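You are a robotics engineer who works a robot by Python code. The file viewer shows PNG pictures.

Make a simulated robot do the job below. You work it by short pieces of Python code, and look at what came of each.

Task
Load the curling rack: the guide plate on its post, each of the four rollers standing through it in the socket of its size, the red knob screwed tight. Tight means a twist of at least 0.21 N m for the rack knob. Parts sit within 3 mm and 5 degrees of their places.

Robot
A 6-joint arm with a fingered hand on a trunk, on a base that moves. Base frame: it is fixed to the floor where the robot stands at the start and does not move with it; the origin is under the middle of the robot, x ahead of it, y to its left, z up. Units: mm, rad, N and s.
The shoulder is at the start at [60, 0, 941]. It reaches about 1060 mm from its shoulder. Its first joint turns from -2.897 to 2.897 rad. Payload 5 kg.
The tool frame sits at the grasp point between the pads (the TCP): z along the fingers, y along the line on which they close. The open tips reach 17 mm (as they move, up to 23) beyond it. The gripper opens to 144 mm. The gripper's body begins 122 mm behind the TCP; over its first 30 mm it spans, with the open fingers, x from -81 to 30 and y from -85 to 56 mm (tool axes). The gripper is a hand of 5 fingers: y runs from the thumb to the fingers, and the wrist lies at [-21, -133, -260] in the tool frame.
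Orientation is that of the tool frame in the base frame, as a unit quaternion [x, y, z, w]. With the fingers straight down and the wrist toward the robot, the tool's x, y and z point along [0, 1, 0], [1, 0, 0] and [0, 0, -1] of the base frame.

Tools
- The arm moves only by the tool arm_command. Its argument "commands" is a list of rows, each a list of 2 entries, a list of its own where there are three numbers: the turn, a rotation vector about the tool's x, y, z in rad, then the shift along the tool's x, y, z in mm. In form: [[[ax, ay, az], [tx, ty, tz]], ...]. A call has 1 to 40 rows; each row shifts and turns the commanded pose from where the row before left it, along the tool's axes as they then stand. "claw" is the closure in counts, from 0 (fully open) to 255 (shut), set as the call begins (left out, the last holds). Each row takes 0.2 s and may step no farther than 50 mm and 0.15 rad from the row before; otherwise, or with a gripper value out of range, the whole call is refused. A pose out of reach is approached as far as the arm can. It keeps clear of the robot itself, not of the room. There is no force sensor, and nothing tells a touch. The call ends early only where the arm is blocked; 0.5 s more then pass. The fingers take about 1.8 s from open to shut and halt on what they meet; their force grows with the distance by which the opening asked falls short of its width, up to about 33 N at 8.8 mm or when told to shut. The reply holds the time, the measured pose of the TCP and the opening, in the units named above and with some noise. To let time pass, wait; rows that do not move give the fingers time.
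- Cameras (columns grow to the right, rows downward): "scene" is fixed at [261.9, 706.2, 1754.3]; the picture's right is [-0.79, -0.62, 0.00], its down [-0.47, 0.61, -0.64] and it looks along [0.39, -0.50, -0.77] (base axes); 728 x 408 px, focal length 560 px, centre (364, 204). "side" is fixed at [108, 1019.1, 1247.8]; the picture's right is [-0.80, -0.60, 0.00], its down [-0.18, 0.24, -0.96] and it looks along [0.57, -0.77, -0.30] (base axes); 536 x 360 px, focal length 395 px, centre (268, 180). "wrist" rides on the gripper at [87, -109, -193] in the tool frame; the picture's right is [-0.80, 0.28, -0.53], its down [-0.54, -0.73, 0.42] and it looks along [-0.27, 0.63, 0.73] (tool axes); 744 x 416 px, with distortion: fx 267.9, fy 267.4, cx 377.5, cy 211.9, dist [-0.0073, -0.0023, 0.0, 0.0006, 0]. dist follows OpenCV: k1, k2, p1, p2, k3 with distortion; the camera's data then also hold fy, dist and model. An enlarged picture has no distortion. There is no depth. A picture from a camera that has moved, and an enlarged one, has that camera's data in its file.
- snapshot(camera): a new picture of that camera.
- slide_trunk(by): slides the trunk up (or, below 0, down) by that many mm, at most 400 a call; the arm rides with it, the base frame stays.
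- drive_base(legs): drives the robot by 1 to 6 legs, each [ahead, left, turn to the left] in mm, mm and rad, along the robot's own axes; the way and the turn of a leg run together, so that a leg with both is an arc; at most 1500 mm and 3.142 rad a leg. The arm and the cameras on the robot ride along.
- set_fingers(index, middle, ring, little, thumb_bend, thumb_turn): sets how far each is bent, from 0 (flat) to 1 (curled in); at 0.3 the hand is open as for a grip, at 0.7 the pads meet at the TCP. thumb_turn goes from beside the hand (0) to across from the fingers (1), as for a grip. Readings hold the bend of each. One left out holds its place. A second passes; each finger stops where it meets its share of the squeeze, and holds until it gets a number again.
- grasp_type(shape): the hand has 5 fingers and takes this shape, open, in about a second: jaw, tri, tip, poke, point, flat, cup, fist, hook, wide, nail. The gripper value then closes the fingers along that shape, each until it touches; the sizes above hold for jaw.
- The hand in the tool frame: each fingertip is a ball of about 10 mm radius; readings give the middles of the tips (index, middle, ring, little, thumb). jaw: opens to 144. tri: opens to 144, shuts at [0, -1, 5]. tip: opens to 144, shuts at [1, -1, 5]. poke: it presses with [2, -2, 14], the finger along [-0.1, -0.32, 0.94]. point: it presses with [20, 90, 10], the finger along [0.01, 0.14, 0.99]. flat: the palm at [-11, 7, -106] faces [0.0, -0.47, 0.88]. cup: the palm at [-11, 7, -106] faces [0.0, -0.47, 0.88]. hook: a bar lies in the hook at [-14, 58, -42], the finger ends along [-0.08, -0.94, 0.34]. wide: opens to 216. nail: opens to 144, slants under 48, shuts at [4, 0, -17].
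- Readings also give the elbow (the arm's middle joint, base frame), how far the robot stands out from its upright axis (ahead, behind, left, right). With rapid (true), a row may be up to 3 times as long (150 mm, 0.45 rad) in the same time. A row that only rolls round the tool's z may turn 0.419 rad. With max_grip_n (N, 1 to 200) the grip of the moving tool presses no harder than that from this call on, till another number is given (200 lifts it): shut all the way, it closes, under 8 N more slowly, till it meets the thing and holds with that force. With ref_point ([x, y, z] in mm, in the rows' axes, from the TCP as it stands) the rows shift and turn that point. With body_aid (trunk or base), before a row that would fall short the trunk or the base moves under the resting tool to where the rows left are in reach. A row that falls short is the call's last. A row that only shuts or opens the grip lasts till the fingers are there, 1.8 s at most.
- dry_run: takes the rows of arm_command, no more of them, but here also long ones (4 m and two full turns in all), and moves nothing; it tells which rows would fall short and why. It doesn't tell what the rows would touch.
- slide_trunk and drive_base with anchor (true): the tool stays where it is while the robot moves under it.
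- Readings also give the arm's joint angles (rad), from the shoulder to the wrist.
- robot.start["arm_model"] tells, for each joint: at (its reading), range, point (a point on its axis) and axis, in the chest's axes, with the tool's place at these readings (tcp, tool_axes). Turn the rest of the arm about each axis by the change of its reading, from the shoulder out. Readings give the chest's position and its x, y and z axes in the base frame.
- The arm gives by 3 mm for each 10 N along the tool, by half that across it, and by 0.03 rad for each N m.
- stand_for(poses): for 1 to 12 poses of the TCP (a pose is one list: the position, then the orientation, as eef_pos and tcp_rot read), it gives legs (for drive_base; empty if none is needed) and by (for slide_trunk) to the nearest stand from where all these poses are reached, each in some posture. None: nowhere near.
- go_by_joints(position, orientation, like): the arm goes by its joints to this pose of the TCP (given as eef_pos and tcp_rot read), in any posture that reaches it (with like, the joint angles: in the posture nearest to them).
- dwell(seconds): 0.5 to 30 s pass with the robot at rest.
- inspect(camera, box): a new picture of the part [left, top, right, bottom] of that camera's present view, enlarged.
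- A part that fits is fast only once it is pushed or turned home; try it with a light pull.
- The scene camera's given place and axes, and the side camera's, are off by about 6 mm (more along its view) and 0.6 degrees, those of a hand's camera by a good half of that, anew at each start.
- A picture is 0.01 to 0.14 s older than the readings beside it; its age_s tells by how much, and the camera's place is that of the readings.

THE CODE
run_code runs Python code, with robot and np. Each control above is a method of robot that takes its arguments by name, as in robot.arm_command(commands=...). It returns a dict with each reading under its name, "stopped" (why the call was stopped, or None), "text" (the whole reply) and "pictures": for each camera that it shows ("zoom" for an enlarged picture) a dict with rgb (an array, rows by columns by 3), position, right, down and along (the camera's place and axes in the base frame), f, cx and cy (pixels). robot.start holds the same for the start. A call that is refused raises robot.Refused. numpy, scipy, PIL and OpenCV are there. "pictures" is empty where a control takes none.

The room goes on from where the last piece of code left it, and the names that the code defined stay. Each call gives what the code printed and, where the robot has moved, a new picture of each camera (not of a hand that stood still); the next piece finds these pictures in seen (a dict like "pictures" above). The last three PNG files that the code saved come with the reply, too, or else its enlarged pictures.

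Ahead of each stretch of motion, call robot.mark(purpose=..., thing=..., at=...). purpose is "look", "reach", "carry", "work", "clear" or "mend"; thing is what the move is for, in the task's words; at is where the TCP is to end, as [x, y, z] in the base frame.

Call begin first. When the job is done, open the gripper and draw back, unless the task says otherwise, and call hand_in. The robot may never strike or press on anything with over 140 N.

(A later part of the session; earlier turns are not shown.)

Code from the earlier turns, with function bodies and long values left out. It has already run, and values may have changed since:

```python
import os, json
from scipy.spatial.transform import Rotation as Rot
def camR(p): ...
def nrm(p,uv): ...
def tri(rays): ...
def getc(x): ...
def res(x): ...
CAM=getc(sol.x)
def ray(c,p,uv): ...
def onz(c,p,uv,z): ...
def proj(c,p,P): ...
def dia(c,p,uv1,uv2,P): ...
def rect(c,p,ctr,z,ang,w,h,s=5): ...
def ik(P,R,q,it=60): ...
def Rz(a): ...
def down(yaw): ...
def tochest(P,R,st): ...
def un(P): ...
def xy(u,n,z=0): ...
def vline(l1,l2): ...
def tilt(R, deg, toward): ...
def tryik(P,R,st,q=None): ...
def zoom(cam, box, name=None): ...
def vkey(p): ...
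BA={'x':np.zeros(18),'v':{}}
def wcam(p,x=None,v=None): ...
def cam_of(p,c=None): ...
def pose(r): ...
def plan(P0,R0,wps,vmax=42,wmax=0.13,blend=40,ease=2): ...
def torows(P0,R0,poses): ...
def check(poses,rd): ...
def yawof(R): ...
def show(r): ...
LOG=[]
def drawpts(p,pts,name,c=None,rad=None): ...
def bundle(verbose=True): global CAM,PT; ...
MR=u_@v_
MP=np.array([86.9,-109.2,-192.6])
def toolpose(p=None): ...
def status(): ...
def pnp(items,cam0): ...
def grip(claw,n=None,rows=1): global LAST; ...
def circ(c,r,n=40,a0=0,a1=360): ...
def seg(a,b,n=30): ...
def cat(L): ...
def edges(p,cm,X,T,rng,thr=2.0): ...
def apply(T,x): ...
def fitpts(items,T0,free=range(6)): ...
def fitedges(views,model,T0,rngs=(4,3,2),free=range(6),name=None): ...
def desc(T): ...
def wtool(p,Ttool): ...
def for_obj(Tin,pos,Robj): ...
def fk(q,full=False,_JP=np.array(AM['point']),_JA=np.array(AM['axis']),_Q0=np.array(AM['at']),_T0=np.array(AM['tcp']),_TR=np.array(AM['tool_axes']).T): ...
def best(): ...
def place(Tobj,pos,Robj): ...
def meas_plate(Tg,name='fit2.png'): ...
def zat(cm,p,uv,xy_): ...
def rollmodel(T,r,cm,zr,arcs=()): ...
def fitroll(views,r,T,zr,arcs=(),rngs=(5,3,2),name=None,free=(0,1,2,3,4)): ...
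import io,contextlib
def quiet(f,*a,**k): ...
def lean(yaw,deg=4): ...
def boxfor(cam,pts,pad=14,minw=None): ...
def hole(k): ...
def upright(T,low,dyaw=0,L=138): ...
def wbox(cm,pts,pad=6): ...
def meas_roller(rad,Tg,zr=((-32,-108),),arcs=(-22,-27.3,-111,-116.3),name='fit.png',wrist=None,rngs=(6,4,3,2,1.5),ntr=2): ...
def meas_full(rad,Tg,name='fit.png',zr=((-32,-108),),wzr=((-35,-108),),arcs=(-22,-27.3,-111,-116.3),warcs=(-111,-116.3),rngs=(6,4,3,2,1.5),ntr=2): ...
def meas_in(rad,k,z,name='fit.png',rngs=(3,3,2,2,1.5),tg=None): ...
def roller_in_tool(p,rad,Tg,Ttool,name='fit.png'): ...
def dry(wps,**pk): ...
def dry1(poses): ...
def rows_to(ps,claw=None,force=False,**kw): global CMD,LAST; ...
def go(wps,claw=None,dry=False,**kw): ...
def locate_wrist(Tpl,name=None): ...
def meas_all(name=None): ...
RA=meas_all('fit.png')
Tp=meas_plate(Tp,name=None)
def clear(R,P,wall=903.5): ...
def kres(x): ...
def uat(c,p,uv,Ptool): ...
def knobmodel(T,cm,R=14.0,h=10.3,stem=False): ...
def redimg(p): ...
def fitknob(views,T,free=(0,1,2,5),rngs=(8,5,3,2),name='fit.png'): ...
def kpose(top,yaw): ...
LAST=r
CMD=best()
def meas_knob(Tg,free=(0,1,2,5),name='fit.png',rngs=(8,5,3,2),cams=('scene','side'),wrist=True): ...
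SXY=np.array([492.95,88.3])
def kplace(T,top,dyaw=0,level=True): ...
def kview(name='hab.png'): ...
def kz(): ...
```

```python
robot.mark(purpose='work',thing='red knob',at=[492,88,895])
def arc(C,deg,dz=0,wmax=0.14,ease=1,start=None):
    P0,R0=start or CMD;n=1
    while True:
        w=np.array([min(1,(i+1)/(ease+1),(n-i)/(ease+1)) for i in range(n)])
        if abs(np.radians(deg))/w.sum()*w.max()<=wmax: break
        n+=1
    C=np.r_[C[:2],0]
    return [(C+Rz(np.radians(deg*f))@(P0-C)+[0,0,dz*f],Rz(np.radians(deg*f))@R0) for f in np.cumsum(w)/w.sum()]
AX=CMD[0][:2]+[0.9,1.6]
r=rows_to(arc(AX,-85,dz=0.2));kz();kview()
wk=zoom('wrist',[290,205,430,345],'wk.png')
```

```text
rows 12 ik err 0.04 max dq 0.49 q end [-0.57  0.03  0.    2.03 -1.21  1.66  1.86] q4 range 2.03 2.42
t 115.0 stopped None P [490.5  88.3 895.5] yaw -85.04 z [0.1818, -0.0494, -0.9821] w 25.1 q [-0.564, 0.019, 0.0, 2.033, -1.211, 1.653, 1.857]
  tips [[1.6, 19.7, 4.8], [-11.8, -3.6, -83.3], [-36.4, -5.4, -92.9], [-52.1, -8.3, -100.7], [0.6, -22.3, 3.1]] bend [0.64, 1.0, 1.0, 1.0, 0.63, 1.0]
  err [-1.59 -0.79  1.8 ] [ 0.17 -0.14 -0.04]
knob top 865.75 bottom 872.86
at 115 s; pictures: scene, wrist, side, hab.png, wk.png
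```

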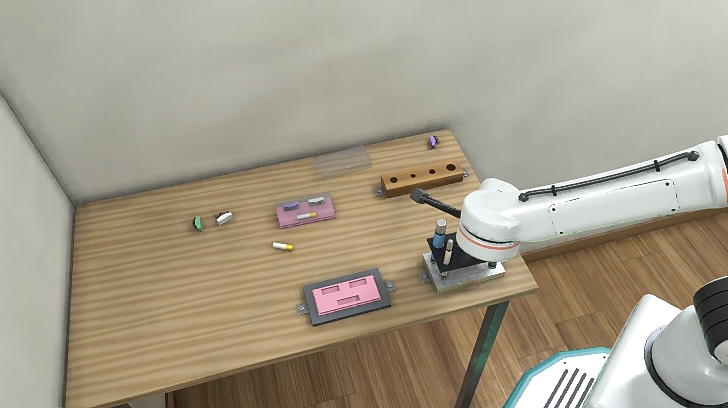

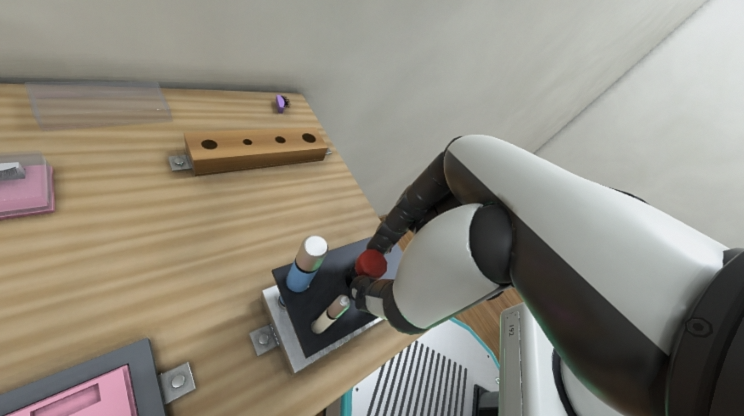

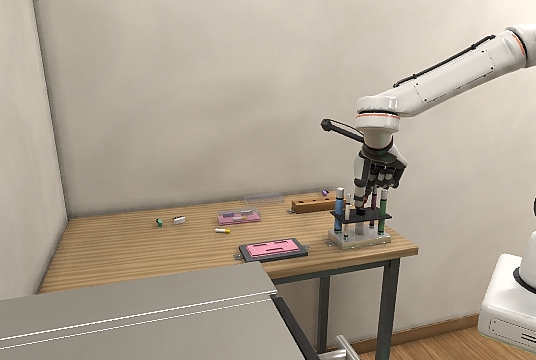

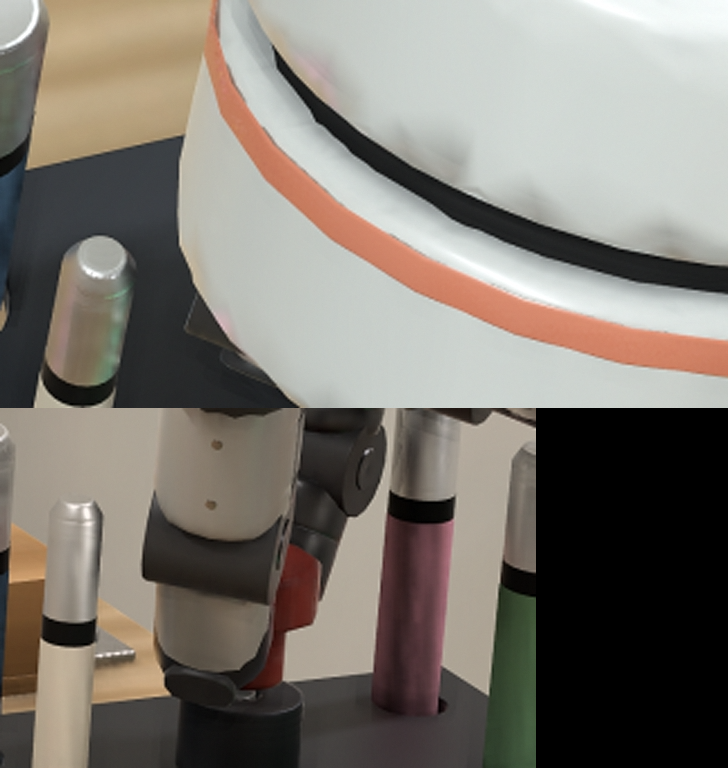

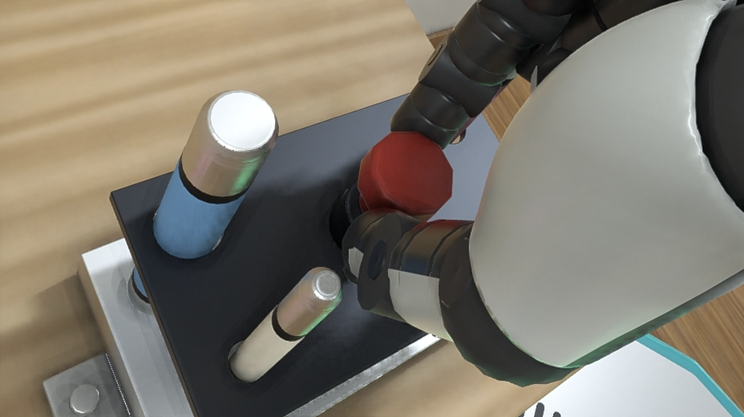

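```python
AX=np.array([493.6,88.4]);KOFF=np.array([0.8,0.8,0])
def kgrip(yaw,top): R=down(yaw);return np.r_[AX,top+1.6]-R@KOFF,R
def back(yaw,top,claw=195):
    P1,R1=kgrip(yaw,top);d=yaw-yawof(CMD[1]);A=arc(AX,d);ps=[]
    fs=np.array([Rot.from_matrix(R@CMD[1].T).as_rotvec()[2]/np.radians(d) for P,R in A])
    Pe,Re=A[-1];dP=Re.T@(P1-Pe);dr=Rot.from_matrix(Re.T@R1).as_rotvec()
    for (P,R),f in zip(A,fs):
        g=min(1,f/0.8);ps.append((P+R@dP*min(1,f/0.3),R@Rot.from_rotvec(dr*g).as_matrix()))
    ps[-1]=(P1,R1)
    return rows_to([CMD]+ps,claw=claw)
r=back(0,896.0)
kz();Tkn=meas_knob((np.r_[SXY,896],Rz(np.radians(47.5-85+72))));kview();os.remove('fit2.png')
```

```text
rows 13 ik err 0.03 max dq 0.26 q end [-0.2  -0.33  0.    2.31 -0.41  0.62  0.23] q4 range 2.03 2.31
t 118.6 stopped None P [491.9  87.8 897. ] yaw 0.32 z [0.0, -0.0057, -1.0] w 33.1 q [-0.202, -0.326, 0.0, 2.316, -0.407, 0.613, 0.22]
  tips [[-0.6, 27.3, 5.9], [-12.0, -6.6, -67.5], [-35.2, -9.4, -78.1], [-50.4, -11.9, -88.6], [-0.9, -28.7, 4.5]] bend [0.6, 0.93, 0.95, 0.96, 0.61, 1.0]
  err [-0.9  0.2 -0.6] [-0.32  0.    0.32]
knob top 896.37 bottom 872.27
edge fit: n 159 inl 116 med 0.49
wrist shift at plate [-1.03 -0.33  0.  ] [-0.    0.    0.08]
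edge fit: n 163 inl 118 med 0.61
knob pos [492.97  88.35 896.37] yaw 35.30 tilt(x,y deg) [0. 0.]
at 119 s; pictures: scene, wrist, side, fit.png, hab.png
```

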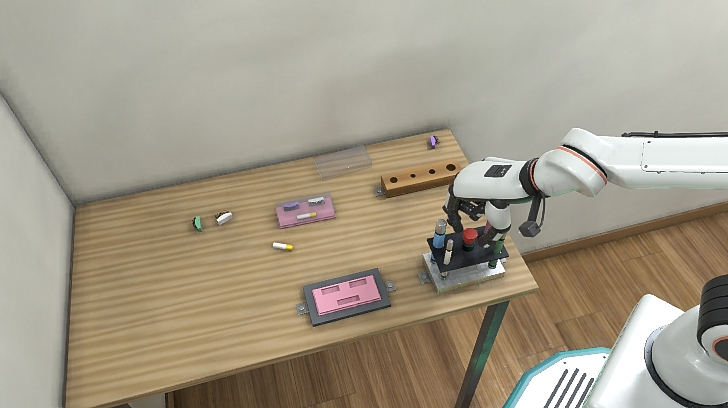

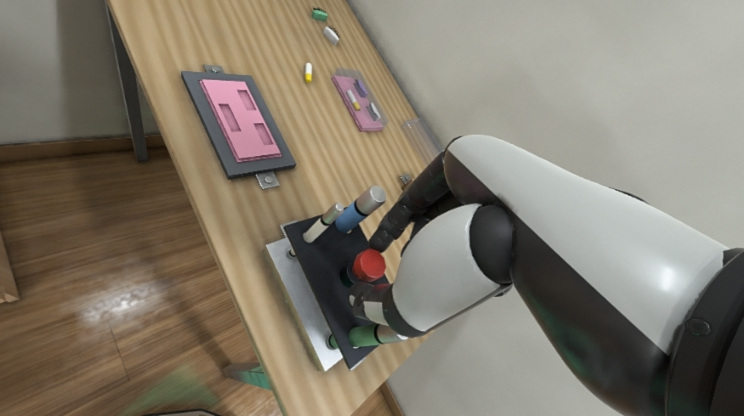

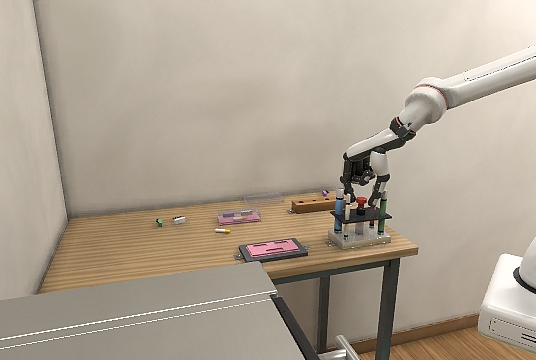

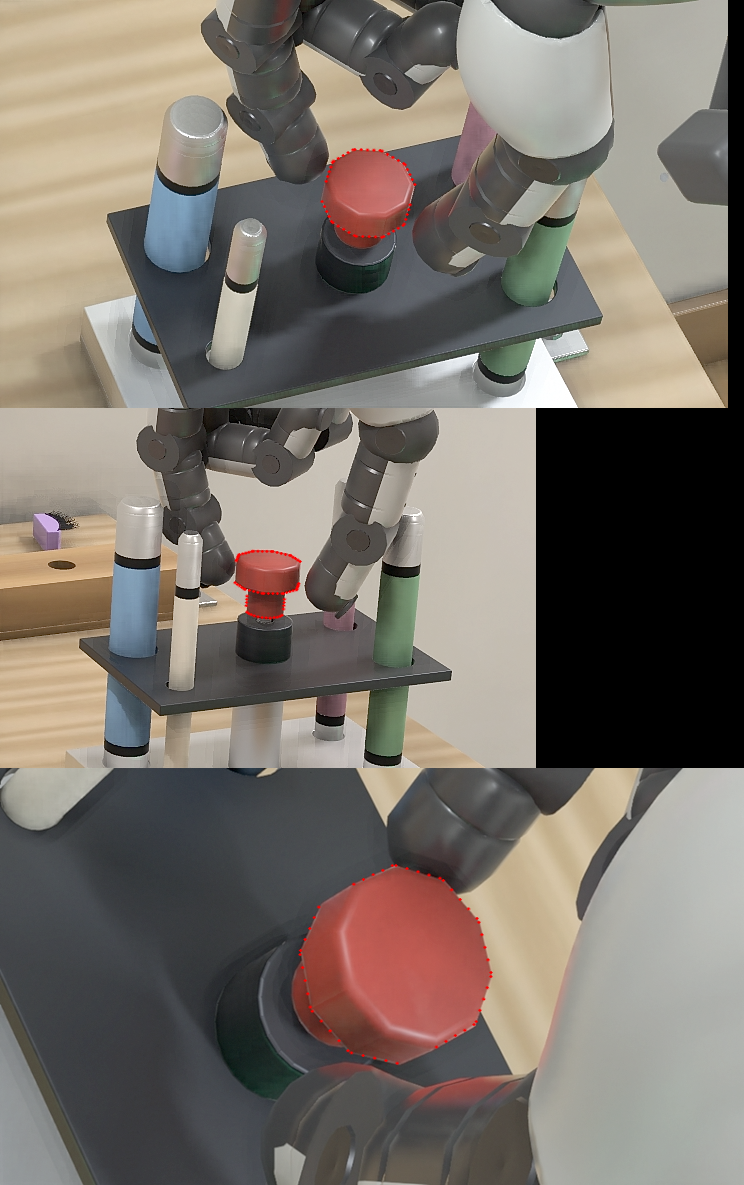

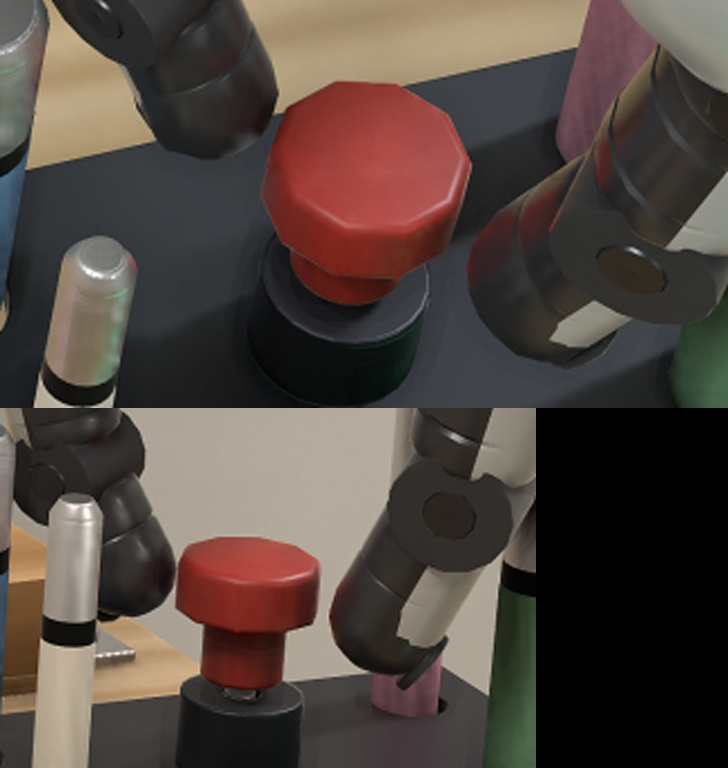

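```python
HIST=[(0,872.62,47.5),(84,872.27,35.3)]
def silent(f,*a,**k):
    with contextlib.redirect_stdout(io.StringIO()) as b: x=f(*a,**k)
    if '!!!' in b.getvalue(): print(b.getvalue());raise RuntimeError('short')
    return x
def knob_state(yaw_guess,top_guess):
    zt,zb=silent(kz)
    T=silent(meas_knob,(np.r_[SXY,zb+24.0],Rz(np.radians(yaw_guess))),name=None,wrist=True)
    return zt,zb,np.degrees(np.arctan2(T[1][1,0],T[1][0,0])),T
def stroke(deg=86,n=15,press=0.8):
    global Tp
    tot,zb,ky=HIST[-1]
    r=silent(rows_to,[CMD]+arc(AX,-deg,dz=-press),claw=255,max_grip_n=n);w=r['grip_width'];tp=r['fingertips']
    r=silent(back,0,zb+24-0.3)
    zt,zb2,ky2,T=knob_state((ky-deg)%36,zb+24)
    slip=(ky2-(ky-deg)+18)%36-18
    Tp=silent(meas_plate,Tp,name=None)
    HIST.append((tot+deg-slip,zb2,ky2))
    print('t',r['clock'],'w',w,'tips',tp[0],tp[4],'turn %.0f slip %.1f bottom %.2f top %.2f'%(HIST[-1][0],slip,zb2,zt),'knob',T[0],'plate',desc(Tp))
    return slip
for i in range(3):
    if abs(stroke())>8: break
kview()
if os.path.exists('fit2.png'): os.remove('fit2.png')
```

```text
t 126.0 w 22.1 tips [0.1, 21.0, 5.7] [-2.0, -21.8, 4.1] turn 167 slip 3.1 bottom 872.10 top 895.97 knob [492.86  88.67 896.24] plate pos [492.48  88.25 852.56] yaw 53.05 tilt(x,y deg) [ 0.09 -0.09]
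t 133.4 w 24.3 tips [1.3, 19.8, 5.3] [0.5, -21.9, 3.7] turn 251 slip 2.2 bottom 871.85 top 895.90 knob [492.9   88.51 895.81] plate pos [492.5   88.31 852.58] yaw 53.03 tilt(x,y deg) [ 0.11 -0.1 ]
t 140.7 w 23.8 tips [-0.3, 22.0, 4.8] [0.7, -21.0, 3.7] turn 333 slip 3.7 bottom 871.64 top 895.55 knob [492.96  88.69 895.84] plate pos [492.5   88.29 852.58] yaw 53.02 tilt(x,y deg) [ 0.1  -0.08]
at 141 s; pictures: scene, wrist, side, hab.png
```

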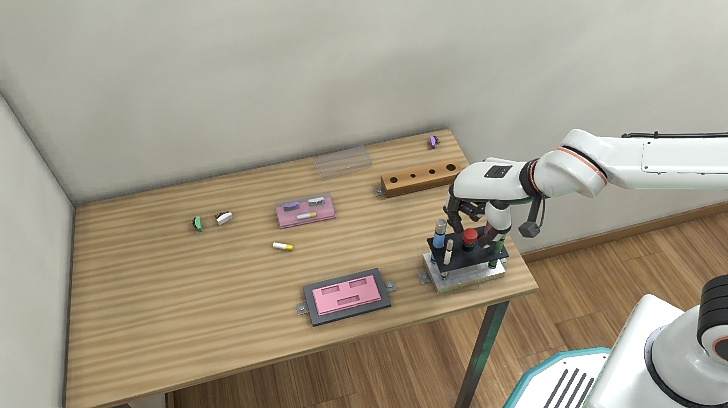

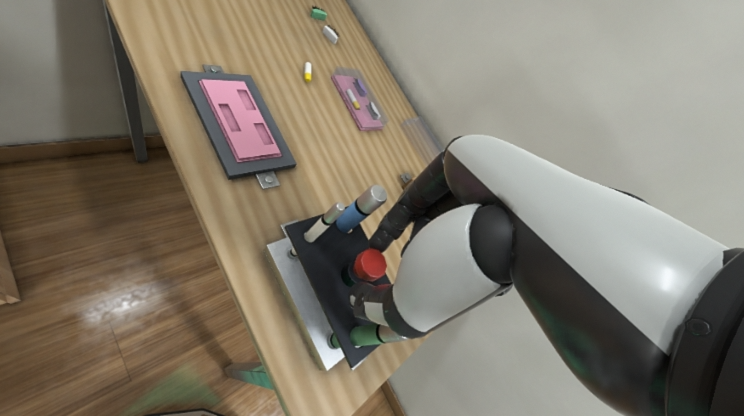

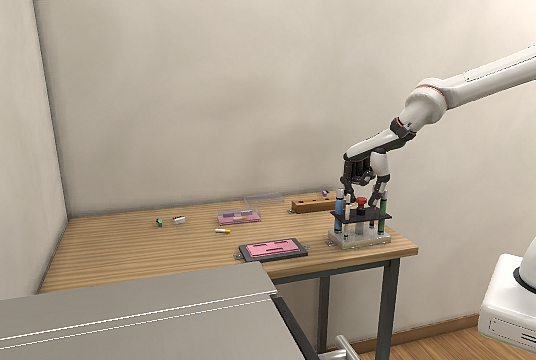

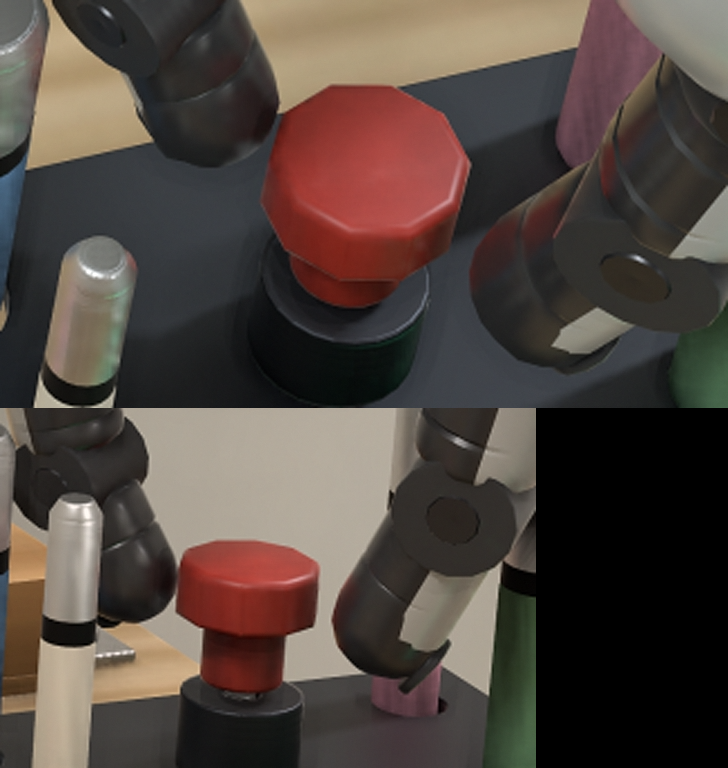

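```python
for i in range(6):
    if abs(stroke(88))>9 or abs(np.degrees(np.arctan2(Tp[1][1,0],Tp[1][0,0]))-53.03)>0.5: break
kview()
if os.path.exists('fit2.png'): os.remove('fit2.png')
```

```text
t 148.2 w 20.5 tips [-0.4, 20.4, 6.0] [0.7, -21.6, 4.1] turn 419 slip 1.8 bottom 871.42 top 895.33 knob [492.81  88.88 895.81] plate pos [492.49  88.32 852.58] yaw 53.08 tilt(x,y deg) [ 0.07 -0.12]
t 155.7 w 22.4 tips [0.7, 21.5, 6.3] [0.0, -21.5, 3.7] turn 507 slip 0.0 bottom 871.24 top 895.09 knob [492.68  88.56 895.34] plate pos [492.52  88.3  852.58] yaw 53.05 tilt(x,y deg) [ 0.08 -0.07]
t 163.5 w 21.8 tips [1.5, 20.6, 6.8] [-0.1, -21.9, 4.2] turn 591 slip 4.4 bottom 870.97 top 894.82 knob [492.89  88.76 895.18] plate pos [492.48  88.33 852.62] yaw 53.07 tilt(x,y deg) [ 0.07 -0.11]
t 171.4 w 24.3 tips [0.7, 21.2, 5.9] [0.1, -22.3, 2.6] turn 678 slip 1.1 bottom 870.77 top 894.56 knob [492.92  88.41 894.68] plate pos [492.46  88.33 852.62] yaw 53.07 tilt(x,y deg) [ 0.08 -0.15]
t 178.9 w 22.1 tips [-0.2, 20.9, 6.0] [-0.2, -21.0, 4.0] turn 763 slip 2.8 bottom 870.51 top 894.49 knob [492.82  88.61 894.73] plate pos [492.49  88.3  852.61] yaw 53.05 tilt(x,y deg) [ 0.07 -0.11]
t 186.8 w 24.7 tips [0.4, 22.2, 5.0] [0.3, -21.4, 3.9] turn 848 slip 2.9 bottom 870.27 top 894.08 knob [492.9   88.64 894.45] plate pos [492.47  88.33 852.62] yaw 53.08 tilt(x,y deg) [ 0.09 -0.16]
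at 187 s; pictures: scene, wrist, side, hab.png
```

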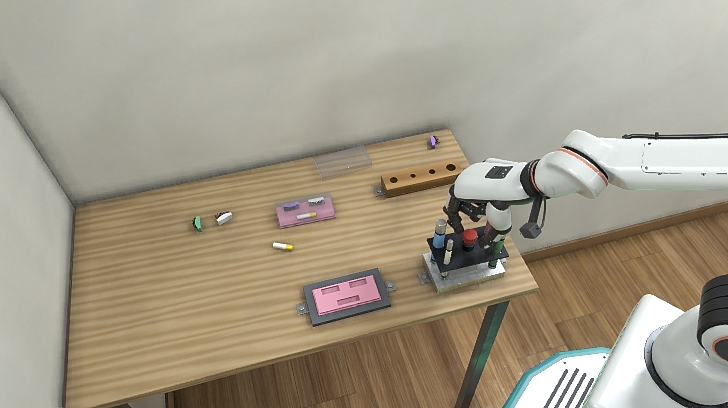

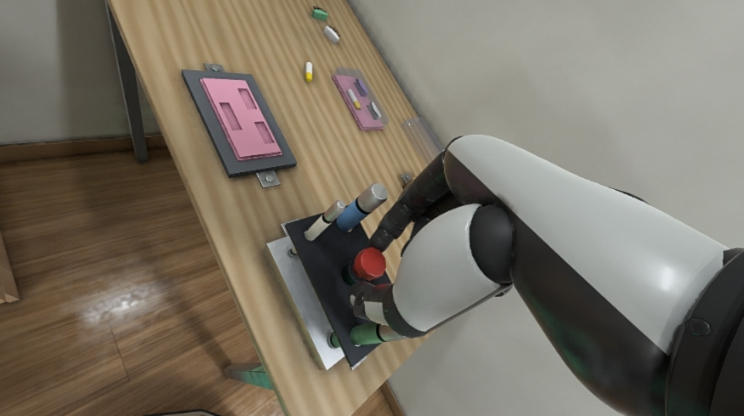

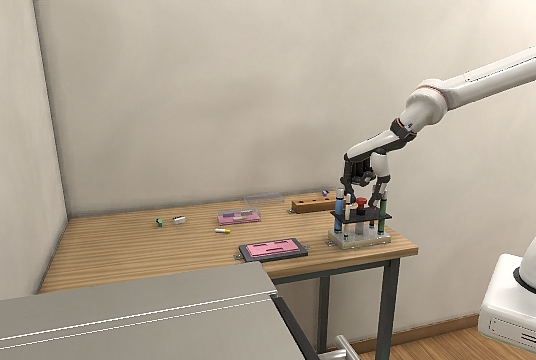

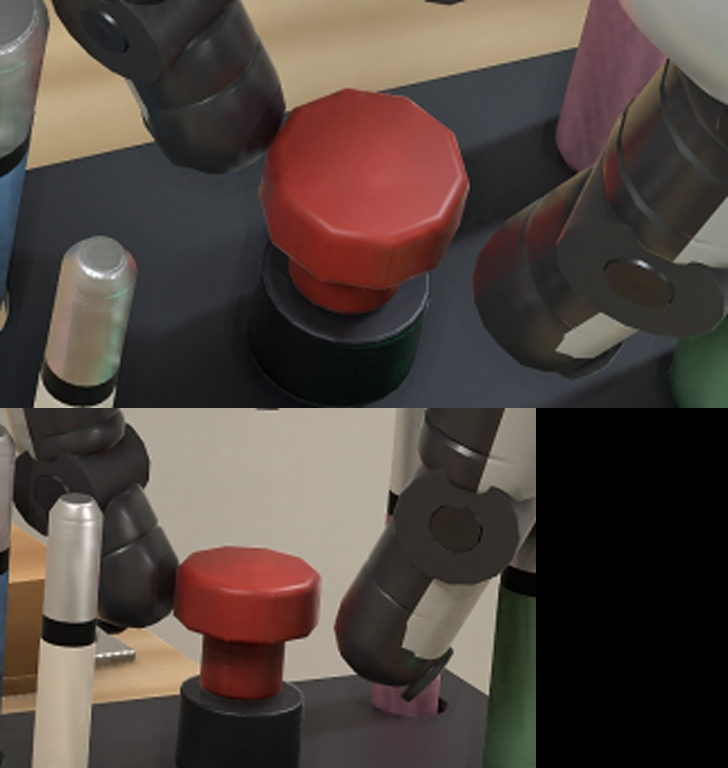

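```python
errs=np.array([np.array(rd['eef_pos'])-cmd[0] for cmd,rd in LOG[-20:]]);print(errs[0::2].round(1).tolist(),errs[1::2].round(1).tolist())
CM=best();print(CM[0]-CMD[0],yawof(CM[1]))
cw=locate_wrist(Tp);Rt=cw[1]@Rot.from_rotvec(-BA['x'][15:18]).as_matrix()@MR.T;Pt=cw[0]-Rt@MP-(Rt@MR)@BA['x'][12:15];print('tool by plate',Pt,'knob axis in tool',Rt.T@(np.r_[492.88,88.55,Pt[2]-6]-Pt))
```

```text
[[-1.6, -0.8, 1.8], [-2.8, -0.2, -0.9], [-0.4, -0.1, -1.0], [-1.6, -0.6, -0.4], [-1.7, -1.9, -0.8], [-2.3, -1.0, -1.3], [-2.1, -0.8, -0.8], [-3.0, -1.3, -2.1], [-0.9, -1.4, -0.8], [-1.7, -0.5, -1.3]] [[-0.9, 0.2, -0.6], [-0.8, -1.6, -0.8], [-0.9, -0.5, -2.5], [-1.9, -1.3, -0.7], [-1.0, -0.9, -1.5], [-0.9, -1.0, -0.6], [-1.7, -1.8, -2.2], [-2.4, -0.6, -1.0], [-2.1, -0.2, -1.9], [-3.0, -1.2, -1.7]]
sources [489.8  86.4 894.1] [490.74  87.21 894.88] [490.8   85.63 893.98]
[-2.42 -1.03 -1.42] 0.2984547667622557
edge fit: n 161 inl 123 med 0.52
wrist shift at plate [-0.6  0.1  0. ] [-0.   -0.   -0.03]
tool by plate [489.77  86.67 894.39] knob axis in tool [1.89 3.1  6.  ]
at 187 s; pictures: 546_zoom.png
```

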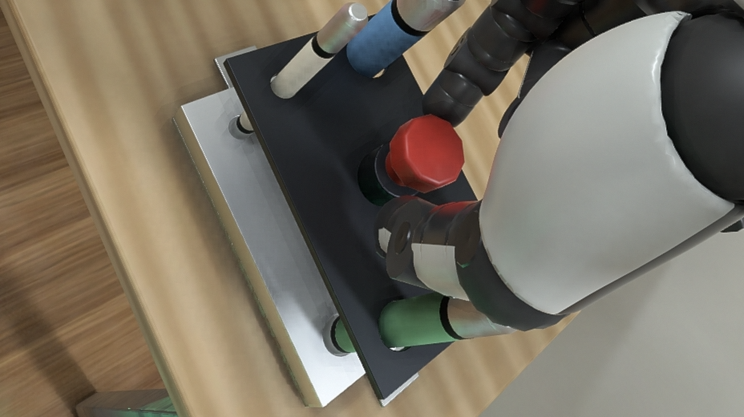

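```python
CMD=(CMD[0]+[-2.2,-1.0,-1.3],CMD[1]);AX=np.array([492.9,88.5])
def stroke(deg=88,n=15,press=0.6,fix=False):
    global Tp
    tot,zb,ky=HIST[-1]
    st=kgrip(0,zb+24) if fix else CMD
    r=silent(rows_to,([st] if fix else [])+[st]+arc(AX,-deg,dz=-press,start=st),claw=255,max_grip_n=n);w=r['grip_width'];tp=r['fingertips'];e1=np.array(r['eef_pos'])-CMD[0]
    r=silent(back,0,zb+24-0.25)
    zt,zb2,ky2,T=knob_state((ky-deg)%36,zb+24)
    slip=(ky2-(ky-deg)+12)%36-12
    Tp=silent(meas_plate,Tp,name=None)
    HIST.append((tot+deg-slip,zb2,ky2))
    print('t',r['clock'],'w',w,'tips',tp[0],tp[4],'turn %.0f slip %.1f bottom %.2f top %.2f'%(HIST[-1][0],slip,zb2,zt),'plate',desc(Tp),'err',e1,np.array(r['eef_pos'])-CMD[0],r['robot x, y, heading'])
    return slip
for i in range(5):
    if abs(stroke(88,fix=(i==0)))>8 or abs(np.degrees(np.arctan2(Tp[1][1,0],Tp[1][0,0]))-53.05)>0.4: break
kview()
if os.path.exists('fit2.png'): os.remove('fit2.png')
```

```text
t 193.7 w 25.0 tips [1.0, 22.1, 5.2] [0.0, -21.0, 3.2] turn 932 slip 3.9 bottom 870.12 top 893.97 plate pos [492.46  88.35 852.63] yaw 53.09 tilt(x,y deg) [ 0.08 -0.16] err [-0.17  1.03 -0.87] [ 0.1   0.9  -2.12] [-6.1, -1.4, 0.005]
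t 201.3 w 16.9 tips [0.6, 22.8, 6.6] [-0.8, -21.2, 4.3] turn 1018 slip 2.1 bottom 869.78 top 893.65 plate pos [492.49  88.27 852.56] yaw 53.04 tilt(x,y deg) [ 0.09 -0.11] err [ 0.23  0.33 -1.02] [-1.1   0.3  -2.17] [-6.1, -1.4, 0.005]
t 208.8 w 21.0 tips [-0.5, 21.4, 5.4] [0.3, -22.1, 4.2] turn 1106 slip 0.1 bottom 869.59 top 893.40 plate pos [492.47  88.24 852.56] yaw 53.13 tilt(x,y deg) [ 0.08 -0.14] err [-1.57 -0.57 -1.17] [ 0.3   0.4  -2.23] [-6.1, -1.4, 0.005]
t 216.4 w 22.9 tips [0.3, 22.3, 5.4] [0.5, -21.2, 3.7] turn 1191 slip 3.2 bottom 869.36 top 893.20 plate pos [492.47  88.27 852.58] yaw 53.12 tilt(x,y deg) [ 0.12 -0.17] err [-0.77  0.93 -1.73] [-0.8   0.5  -1.84] [-6.1, -1.4, 0.005]
t 223.8 w 19.4 tips [0.0, 21.1, 5.3] [1.0, -21.3, 3.5] turn 1282 slip -3.0 bottom 869.15 top 892.79 plate pos [492.58  88.18 852.51] yaw 53.69 tilt(x,y deg) [ 0.11 -0.14] err [-0.77 -0.87 -2.24] [-1.6   0.   -2.51] [-6.1, -1.4, 0.005]
at 224 s; pictures: scene, wrist, side, hab.png
```

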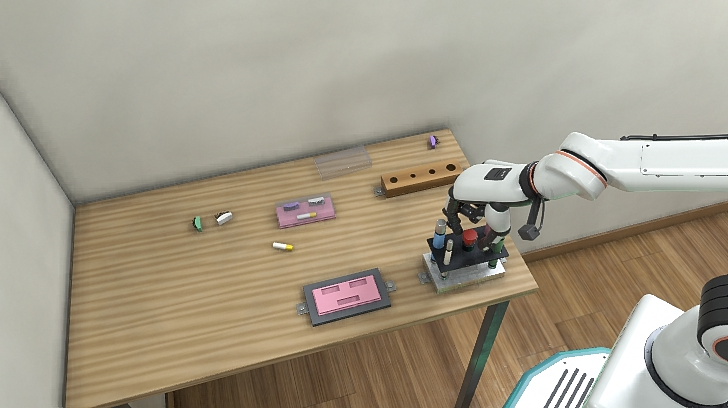

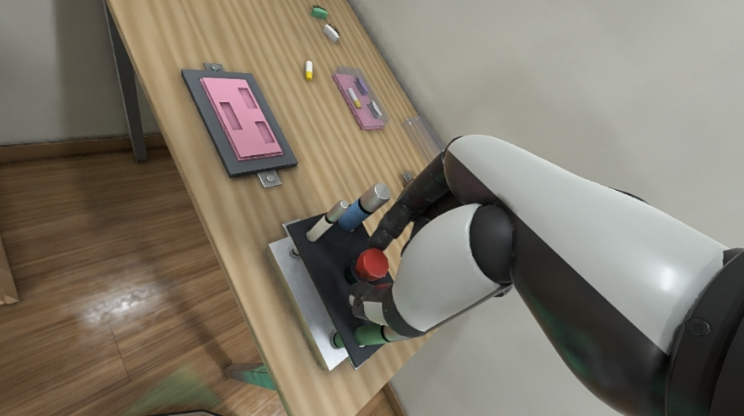

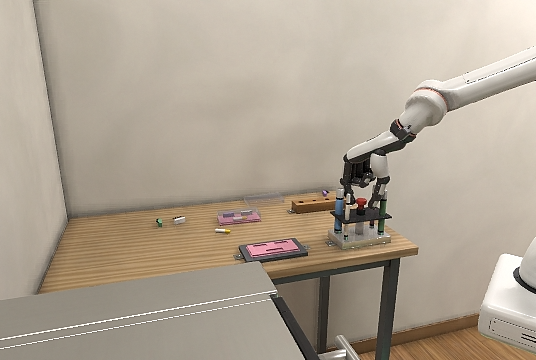

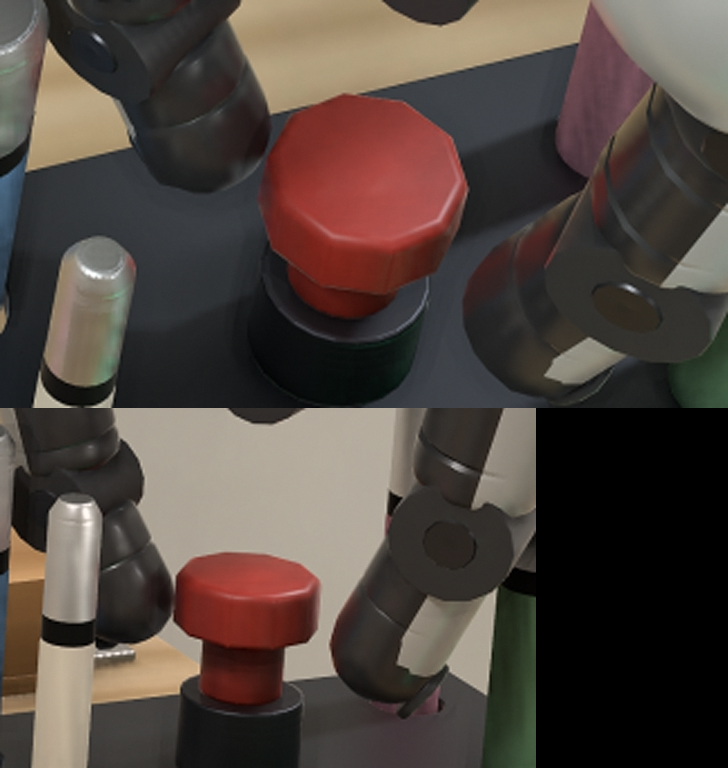

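```python
RA2=meas_all('fit.png')
for n in RA: print(n,RA2[n][0]-RA[n][0])
CM=best();print(CM[0]-CMD[0],yawof(CM[1]),LAST['chest position'],LAST['trunk travel left (down, up)'])
cw=locate_wrist(Tp);Rt=cw[1]@Rot.from_rotvec(-BA['x'][15:18]).as_matrix()@MR.T;Pt=cw[0]-Rt@MP-(Rt@MR)@BA['x'][12:15];print('tool by plate',Pt,'knob axis in tool',Rt.T@(np.r_[492.88,88.55,Pt[2]-6]-Pt))
print([ (np.round(rd['chest position'],1).tolist()) for cmd,rd in LOG[-30::3]])
hb=zoom('side',[325,165,415,225],'hb.png')
```

```text
green [444.41  59.18] top [444.69  59.31 920.83] tilt [ 0.19 -0.08] low [444.24  59.51 782.83]
white [505.18 143.59] top [505.78 143.14 920.87] tilt [ 0.26 -0.05] low [505.14 143.25 782.87]
pink [480.12  33.47] top [480.56  33.56 920.63] tilt [ 0.37 -0.08] low [479.66  33.76 782.63]
blue [540.89 117.88] top [541.83 117.54 920.73] tilt [ 0.15 -0.07] low [541.48 117.72 782.73]
green [ 0.41 -0.5  -0.02]
white [0.05 0.13 0.02]
pink [ 0.48  0.19 -0.09]
blue [ 0.03  0.01 -0.01]
sources [490.5  87.7 892.2] [490.89  89.48 891.55] [491.45  88.16 892.17]
[-1.25  0.81 -2.78] -0.10529016054946319 [-8.1, -0.0, 940.4] [-350.0, 240.0]
edge fit: n 153 inl 116 med 0.58
wrist shift at plate [-1.1  -0.01  0.  ] [ 0.   -0.    0.06]
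tool by plate [489.75  88.5  891.93] knob axis in tool [0.07 3.11 6.01]
[[-8.1, 0.2, 940.5], [-8.1, -0.0, 940.4], [-7.9, 0.2, 940.4], [-8.1, -0.0, 940.4], [-7.8, 0.2, 940.4], [-8.1, 0.1, 940.4], [-7.7, 0.5, 940.4], [-8.1, -0.0, 940.4], [-7.7, 0.2, 940.4], [-8.1, -0.0, 940.4]]
at 224 s; pictures: fit.png, hb.png
```

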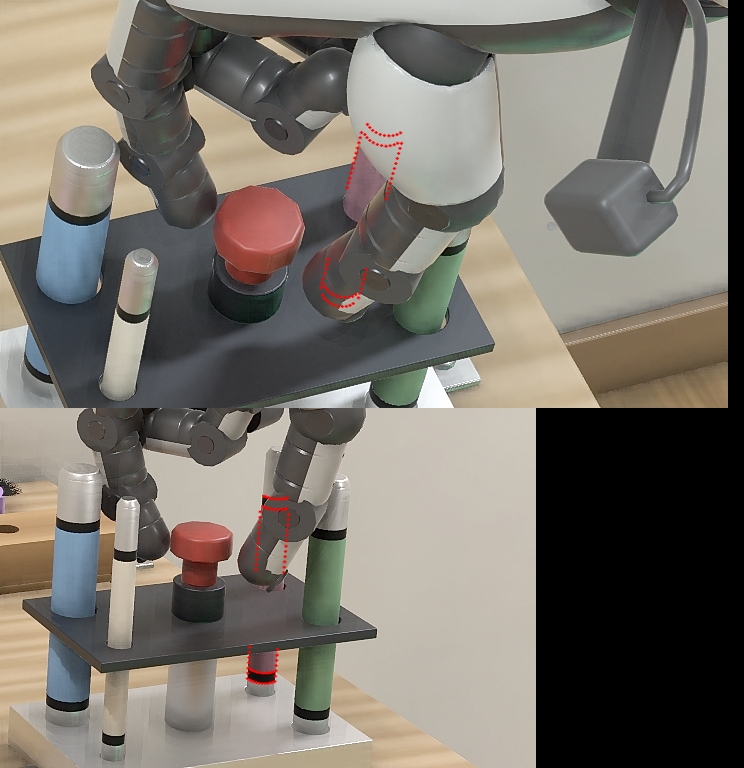

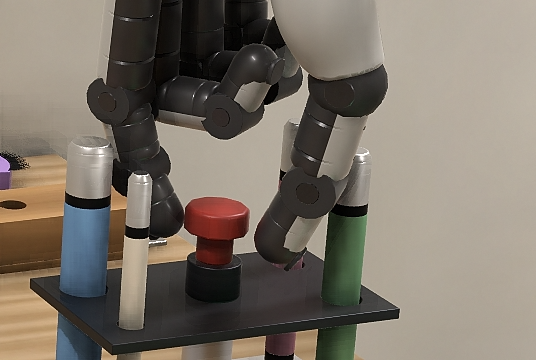

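```python
CMD=(np.array([490.5,88.3,892.0]),CMD[1])
def kgrip(yaw,top): R=down(yaw);return np.r_[AX,top+2.2]-R@KOFF,R
py=lambda: np.degrees(np.arctan2(Tp[1][1,0],Tp[1][0,0]))
for i in range(2):
    p0=py()
    if abs(stroke(80,fix=(i==0),press=0.3))>7 or abs(py()-p0)>0.5: break
kview()
if os.path.exists('fit2.png'): os.remove('fit2.png')
```

```text
t 230.4 w 21.8 tips [1.0, 21.1, 6.0] [-1.2, -22.3, 4.5] turn 1359 slip 2.3 bottom 868.94 top 892.69 plate pos [492.52  88.25 852.61] yaw 53.77 tilt(x,y deg) [ 0.08 -0.15] err [-0.77 -0.75  0.55] [-0.4 -1.   0.9] [-6.1, -1.4, 0.005]
t 237.8 w 21.8 tips [0.6, 21.6, 6.3] [-1.3, -21.8, 3.7] turn 1431 slip 7.9 bottom 868.81 top 892.57 plate pos [492.51  88.16 852.54] yaw 53.40 tilt(x,y deg) [ 0.04 -0.08] err [-0.97 -0.45  1.9 ] [ 0.2  -1.    0.11] [-6.1, -1.4, 0.005]
at 238 s; pictures: scene, wrist, side, hab.png
```

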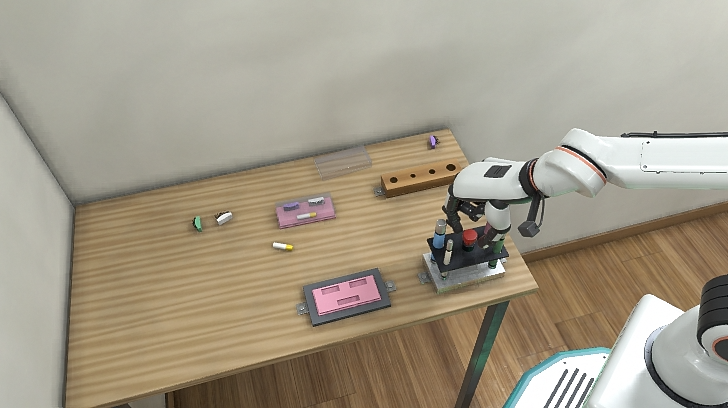

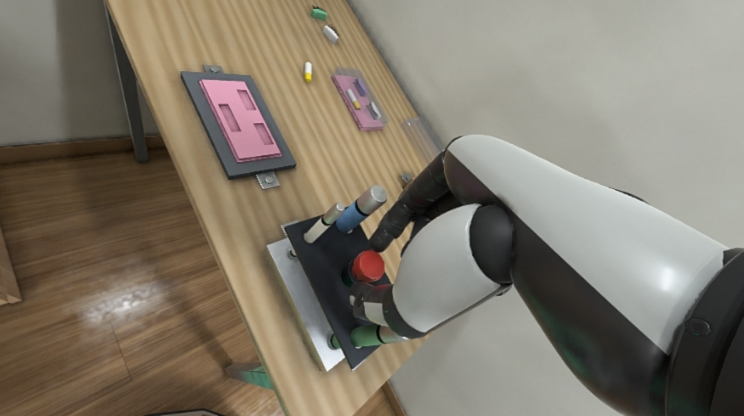

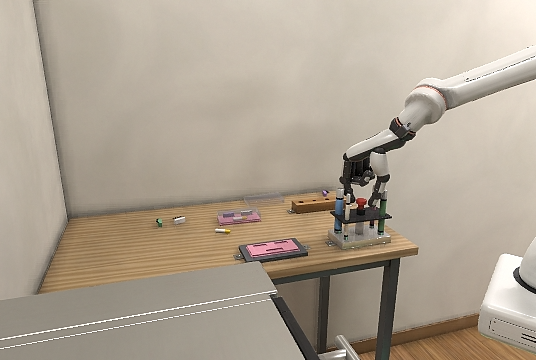

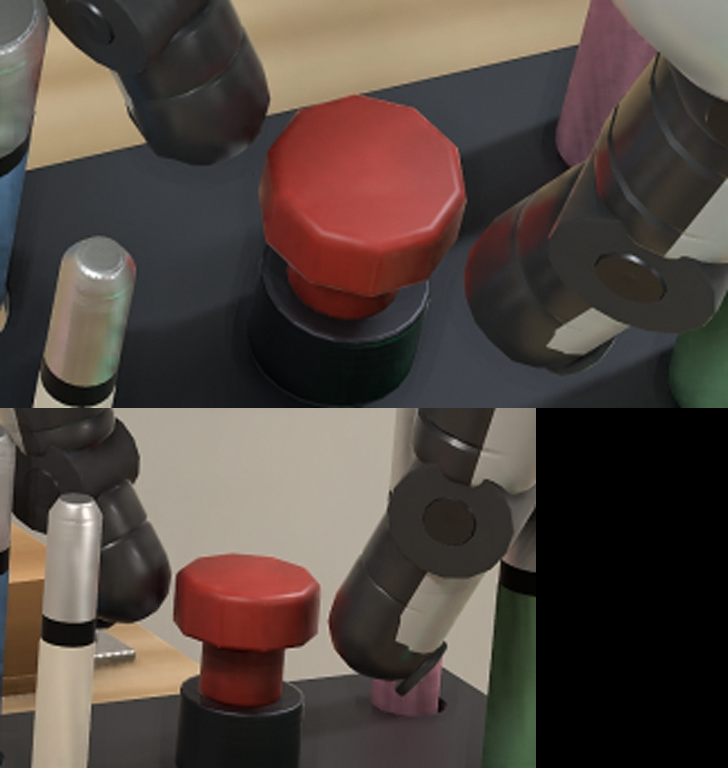

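```python
ky=HIST[-1][2];y0=-((-(ky+18))%36);print('vertices',ky,'flat at',y0)
def fine(kyg,name='fit.png'):
    """knob and hand yaw, both against the plate, from the wrist picture"""
    global Tp
    with contextlib.redirect_stdout(io.StringIO()):
        Tp=meas_plate(Tp,name=None) if yawof(CMD[1])>-30 else Tp
        cw=locate_wrist(Tp);Rt=cw[1]@Rot.from_rotvec(-BA['x'][15:18]).as_matrix()@MR.T
        p=zoom('wrist',wbox(cw,[np.r_[SXY,885]]));V=[(p,cw)]
        best_=None
        for d in(-12,-6,0,6,12):
            T=fitknob(V,(np.r_[492.88,88.55,892.9],Rz(np.radians(kyg+d))),free=(0,1,5),rngs=(6,4,3,2),name=None)
            X,Tn=knobmodel(T,cw);e,n,ok=edges(p,cw,X@T[1].T+T[0],Tn@T[1].T,2);sc=((np.abs(((proj(cw,p,X@T[1].T+T[0])-e)*n).sum(1))<0.8)&ok).sum()
            if best_ is None or sc>best_[0]: best_=(sc,T)
        T=fitknob(V,best_[1],free=(0,1,5),rngs=(2,),name=name)
    k=np.degrees(np.arctan2(T[1][1,0],T[1][0,0]));k=kyg+(k-kyg+18)%36-18
    print('cmd yaw %.2f hand yaw %.2f knob %.1f (score %d) plate %.2f'%(yawof(CMD[1]),yawof(Rt),k,best_[0],py()),'tips',LAST['fingertips'][0],LAST['fingertips'][4]);return k,yawof(Rt),p
k_a=fine(ky)
```

```text
vertices 19.931188497728574 flat at -34.06881150227143
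cmd yaw 0.00 hand yaw 0.01 knob 23.9 (score 11) plate 53.39 tips [0.0, 27.4, 5.9] [-0.3, -28.0, 4.4]
at 238 s; pictures: fit.png
```

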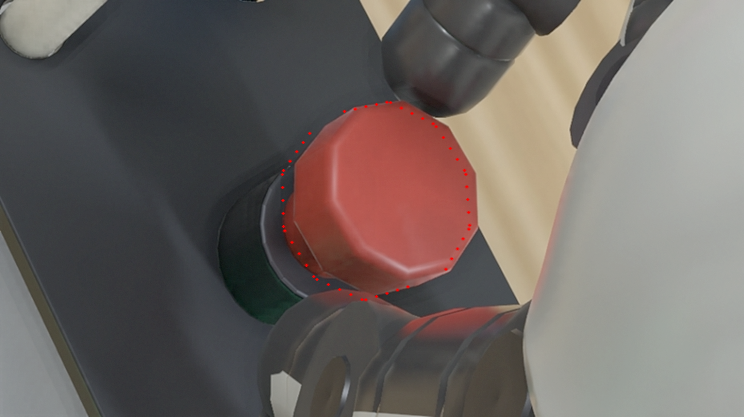

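```python
def fine(kyg,name='fit.png'):
    global Tp
    with contextlib.redirect_stdout(io.StringIO()):
        Tp=meas_plate(Tp,name=None) if yawof(CMD[1])>-30 else Tp
        cw=locate_wrist(Tp);Rt=cw[1]@Rot.from_rotvec(-BA['x'][15:18]).as_matrix()@MR.T
        p=zoom('wrist',wbox(cw,[np.r_[SXY,885]]));V=[(p,cw)]
        T1=fitknob(V,(np.r_[492.88,88.55,892.9],Rz(np.radians(kyg))),free=(0,1),rngs=(20,12,8),name=None);best_=None
        for d in(-12,-6,0,6,12,18):
            T=fitknob(V,(T1[0],Rz(np.radians(kyg+d))),free=(0,1,5),rngs=(6,4,3,2),name=None)
            X,Tn=knobmodel(T,cw);e,n,ok=edges(p,cw,X@T[1].T+T[0],Tn@T[1].T,2);sc=((np.abs(((proj(cw,p,X@T[1].T+T[0])-e)*n).sum(1))<0.8)&ok).sum()
            if best_ is None or sc>best_[0]: best_=(sc,T)
        T=fitknob(V,best_[1],free=(0,1,5),rngs=(2,),name=name)
    k=np.degrees(np.arctan2(T[1][1,0],T[1][0,0]));k=kyg+(k-kyg+18)%36-18
    print('cmd yaw %.2f hand yaw %.2f knob %.1f (score %d) plate %.2f'%(yawof(CMD[1]),yawof(Rt),k,best_[0],py()),'w',LAST['grip_width'],'tips',LAST['fingertips'][0],LAST['fingertips'][4]);return k,yawof(Rt),p
k_a=fine(ky,'fa.png')
st=(CMD[0]+[0,0.3,-1.2],CMD[1])
r=silent(rows_to,[st,st],claw=255,max_grip_n=25)
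k_b=fine(k_a[0],'fb.png')
r=silent(rows_to,arc(AX,-15,wmax=0.07))
k_c=fine(k_b[0]-7,'fc.png')
```

```text
cmd yaw 0.00 hand yaw 1.27 knob 20.7 (score 33) plate 53.39 w 36.3 tips [0.0, 27.4, 5.9] [-0.3, -28.0, 4.4]
cmd yaw 0.00 hand yaw -0.03 knob 20.1 (score 27) plate 53.46 w 24.0 tips [0.0, 23.4, 5.5] [0.1, -22.9, 4.4]
cmd yaw -15.00 hand yaw -14.67 knob 19.1 (score 26) plate 53.33 w 23.3 tips [2.5, 20.0, 5.0] [-3.6, -22.0, 2.8]
at 240 s; pictures: scene, wrist, side, fa.png, fb.png, fc.png
```

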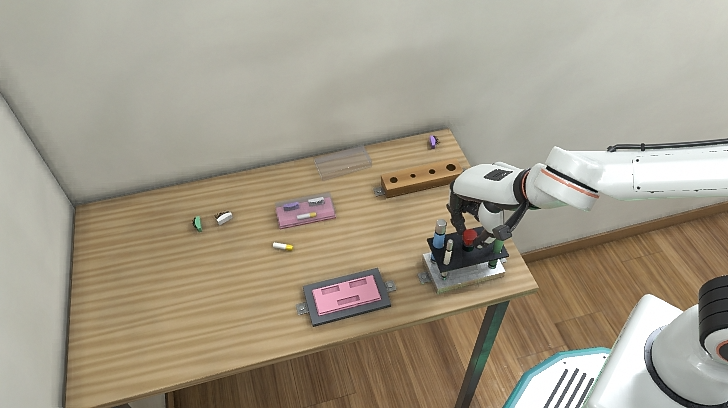

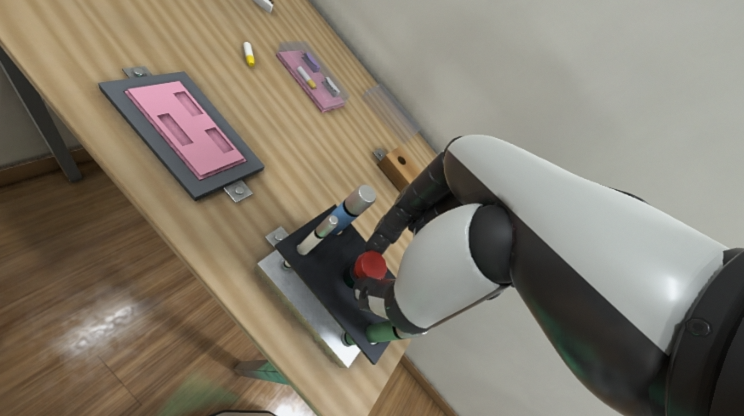

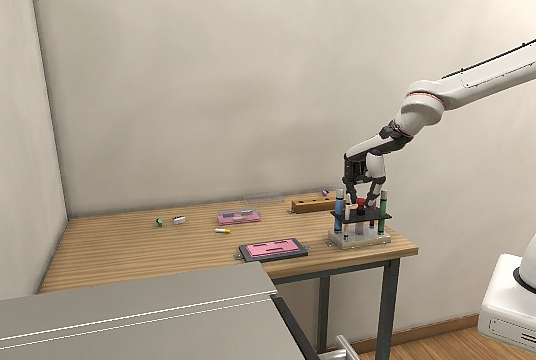

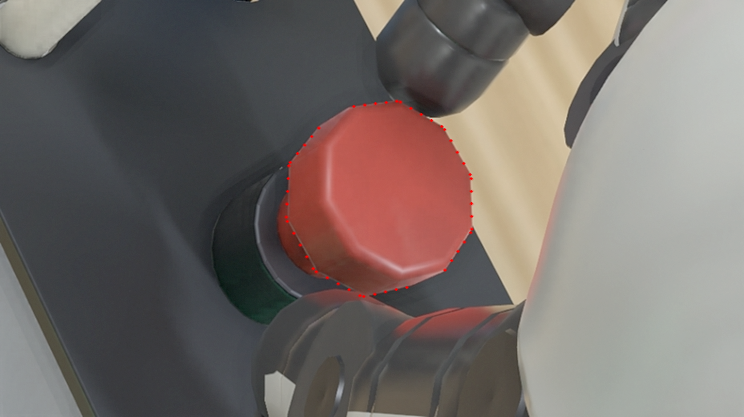

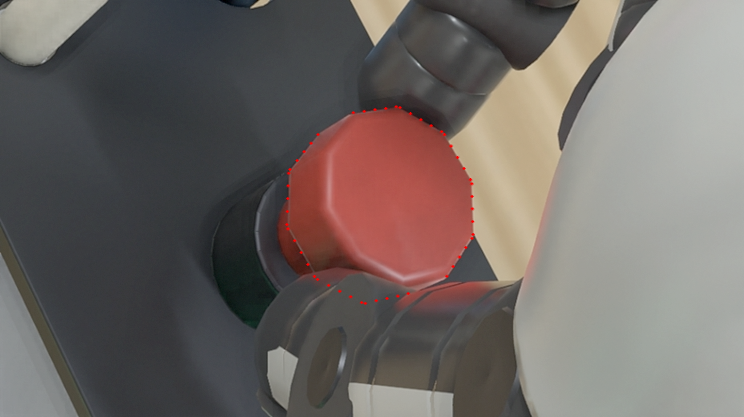

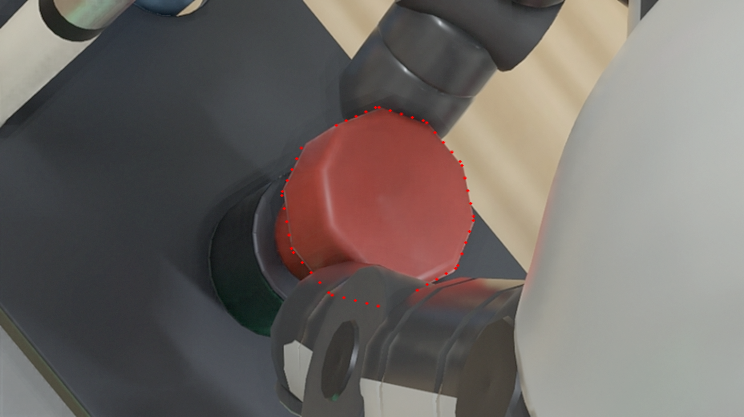

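```python
r=silent(rows_to,[CMD]+arc(AX,-10,wmax=0.06),claw=255,max_grip_n=200)
k_d=fine(k_c[0]-3,'fd.png');print(LAST['tcp_rot'],yawof(pose(LAST)[1]),LAST['bend'])
kview()
```

```text
cmd yaw -25.00 hand yaw -24.55 knob 2.9 (score 27) plate 53.37 w 21.3 tips [1.8, 20.1, 5.7] [-0.4, -21.2, 3.6]
[0.843, 0.539, 0.001, 0.001] -24.811721495497892 [0.64, 1.0, 1.0, 1.0, 0.63, 1.0]
at 242 s; pictures: scene, wrist, side, fd.png, hab.png
```

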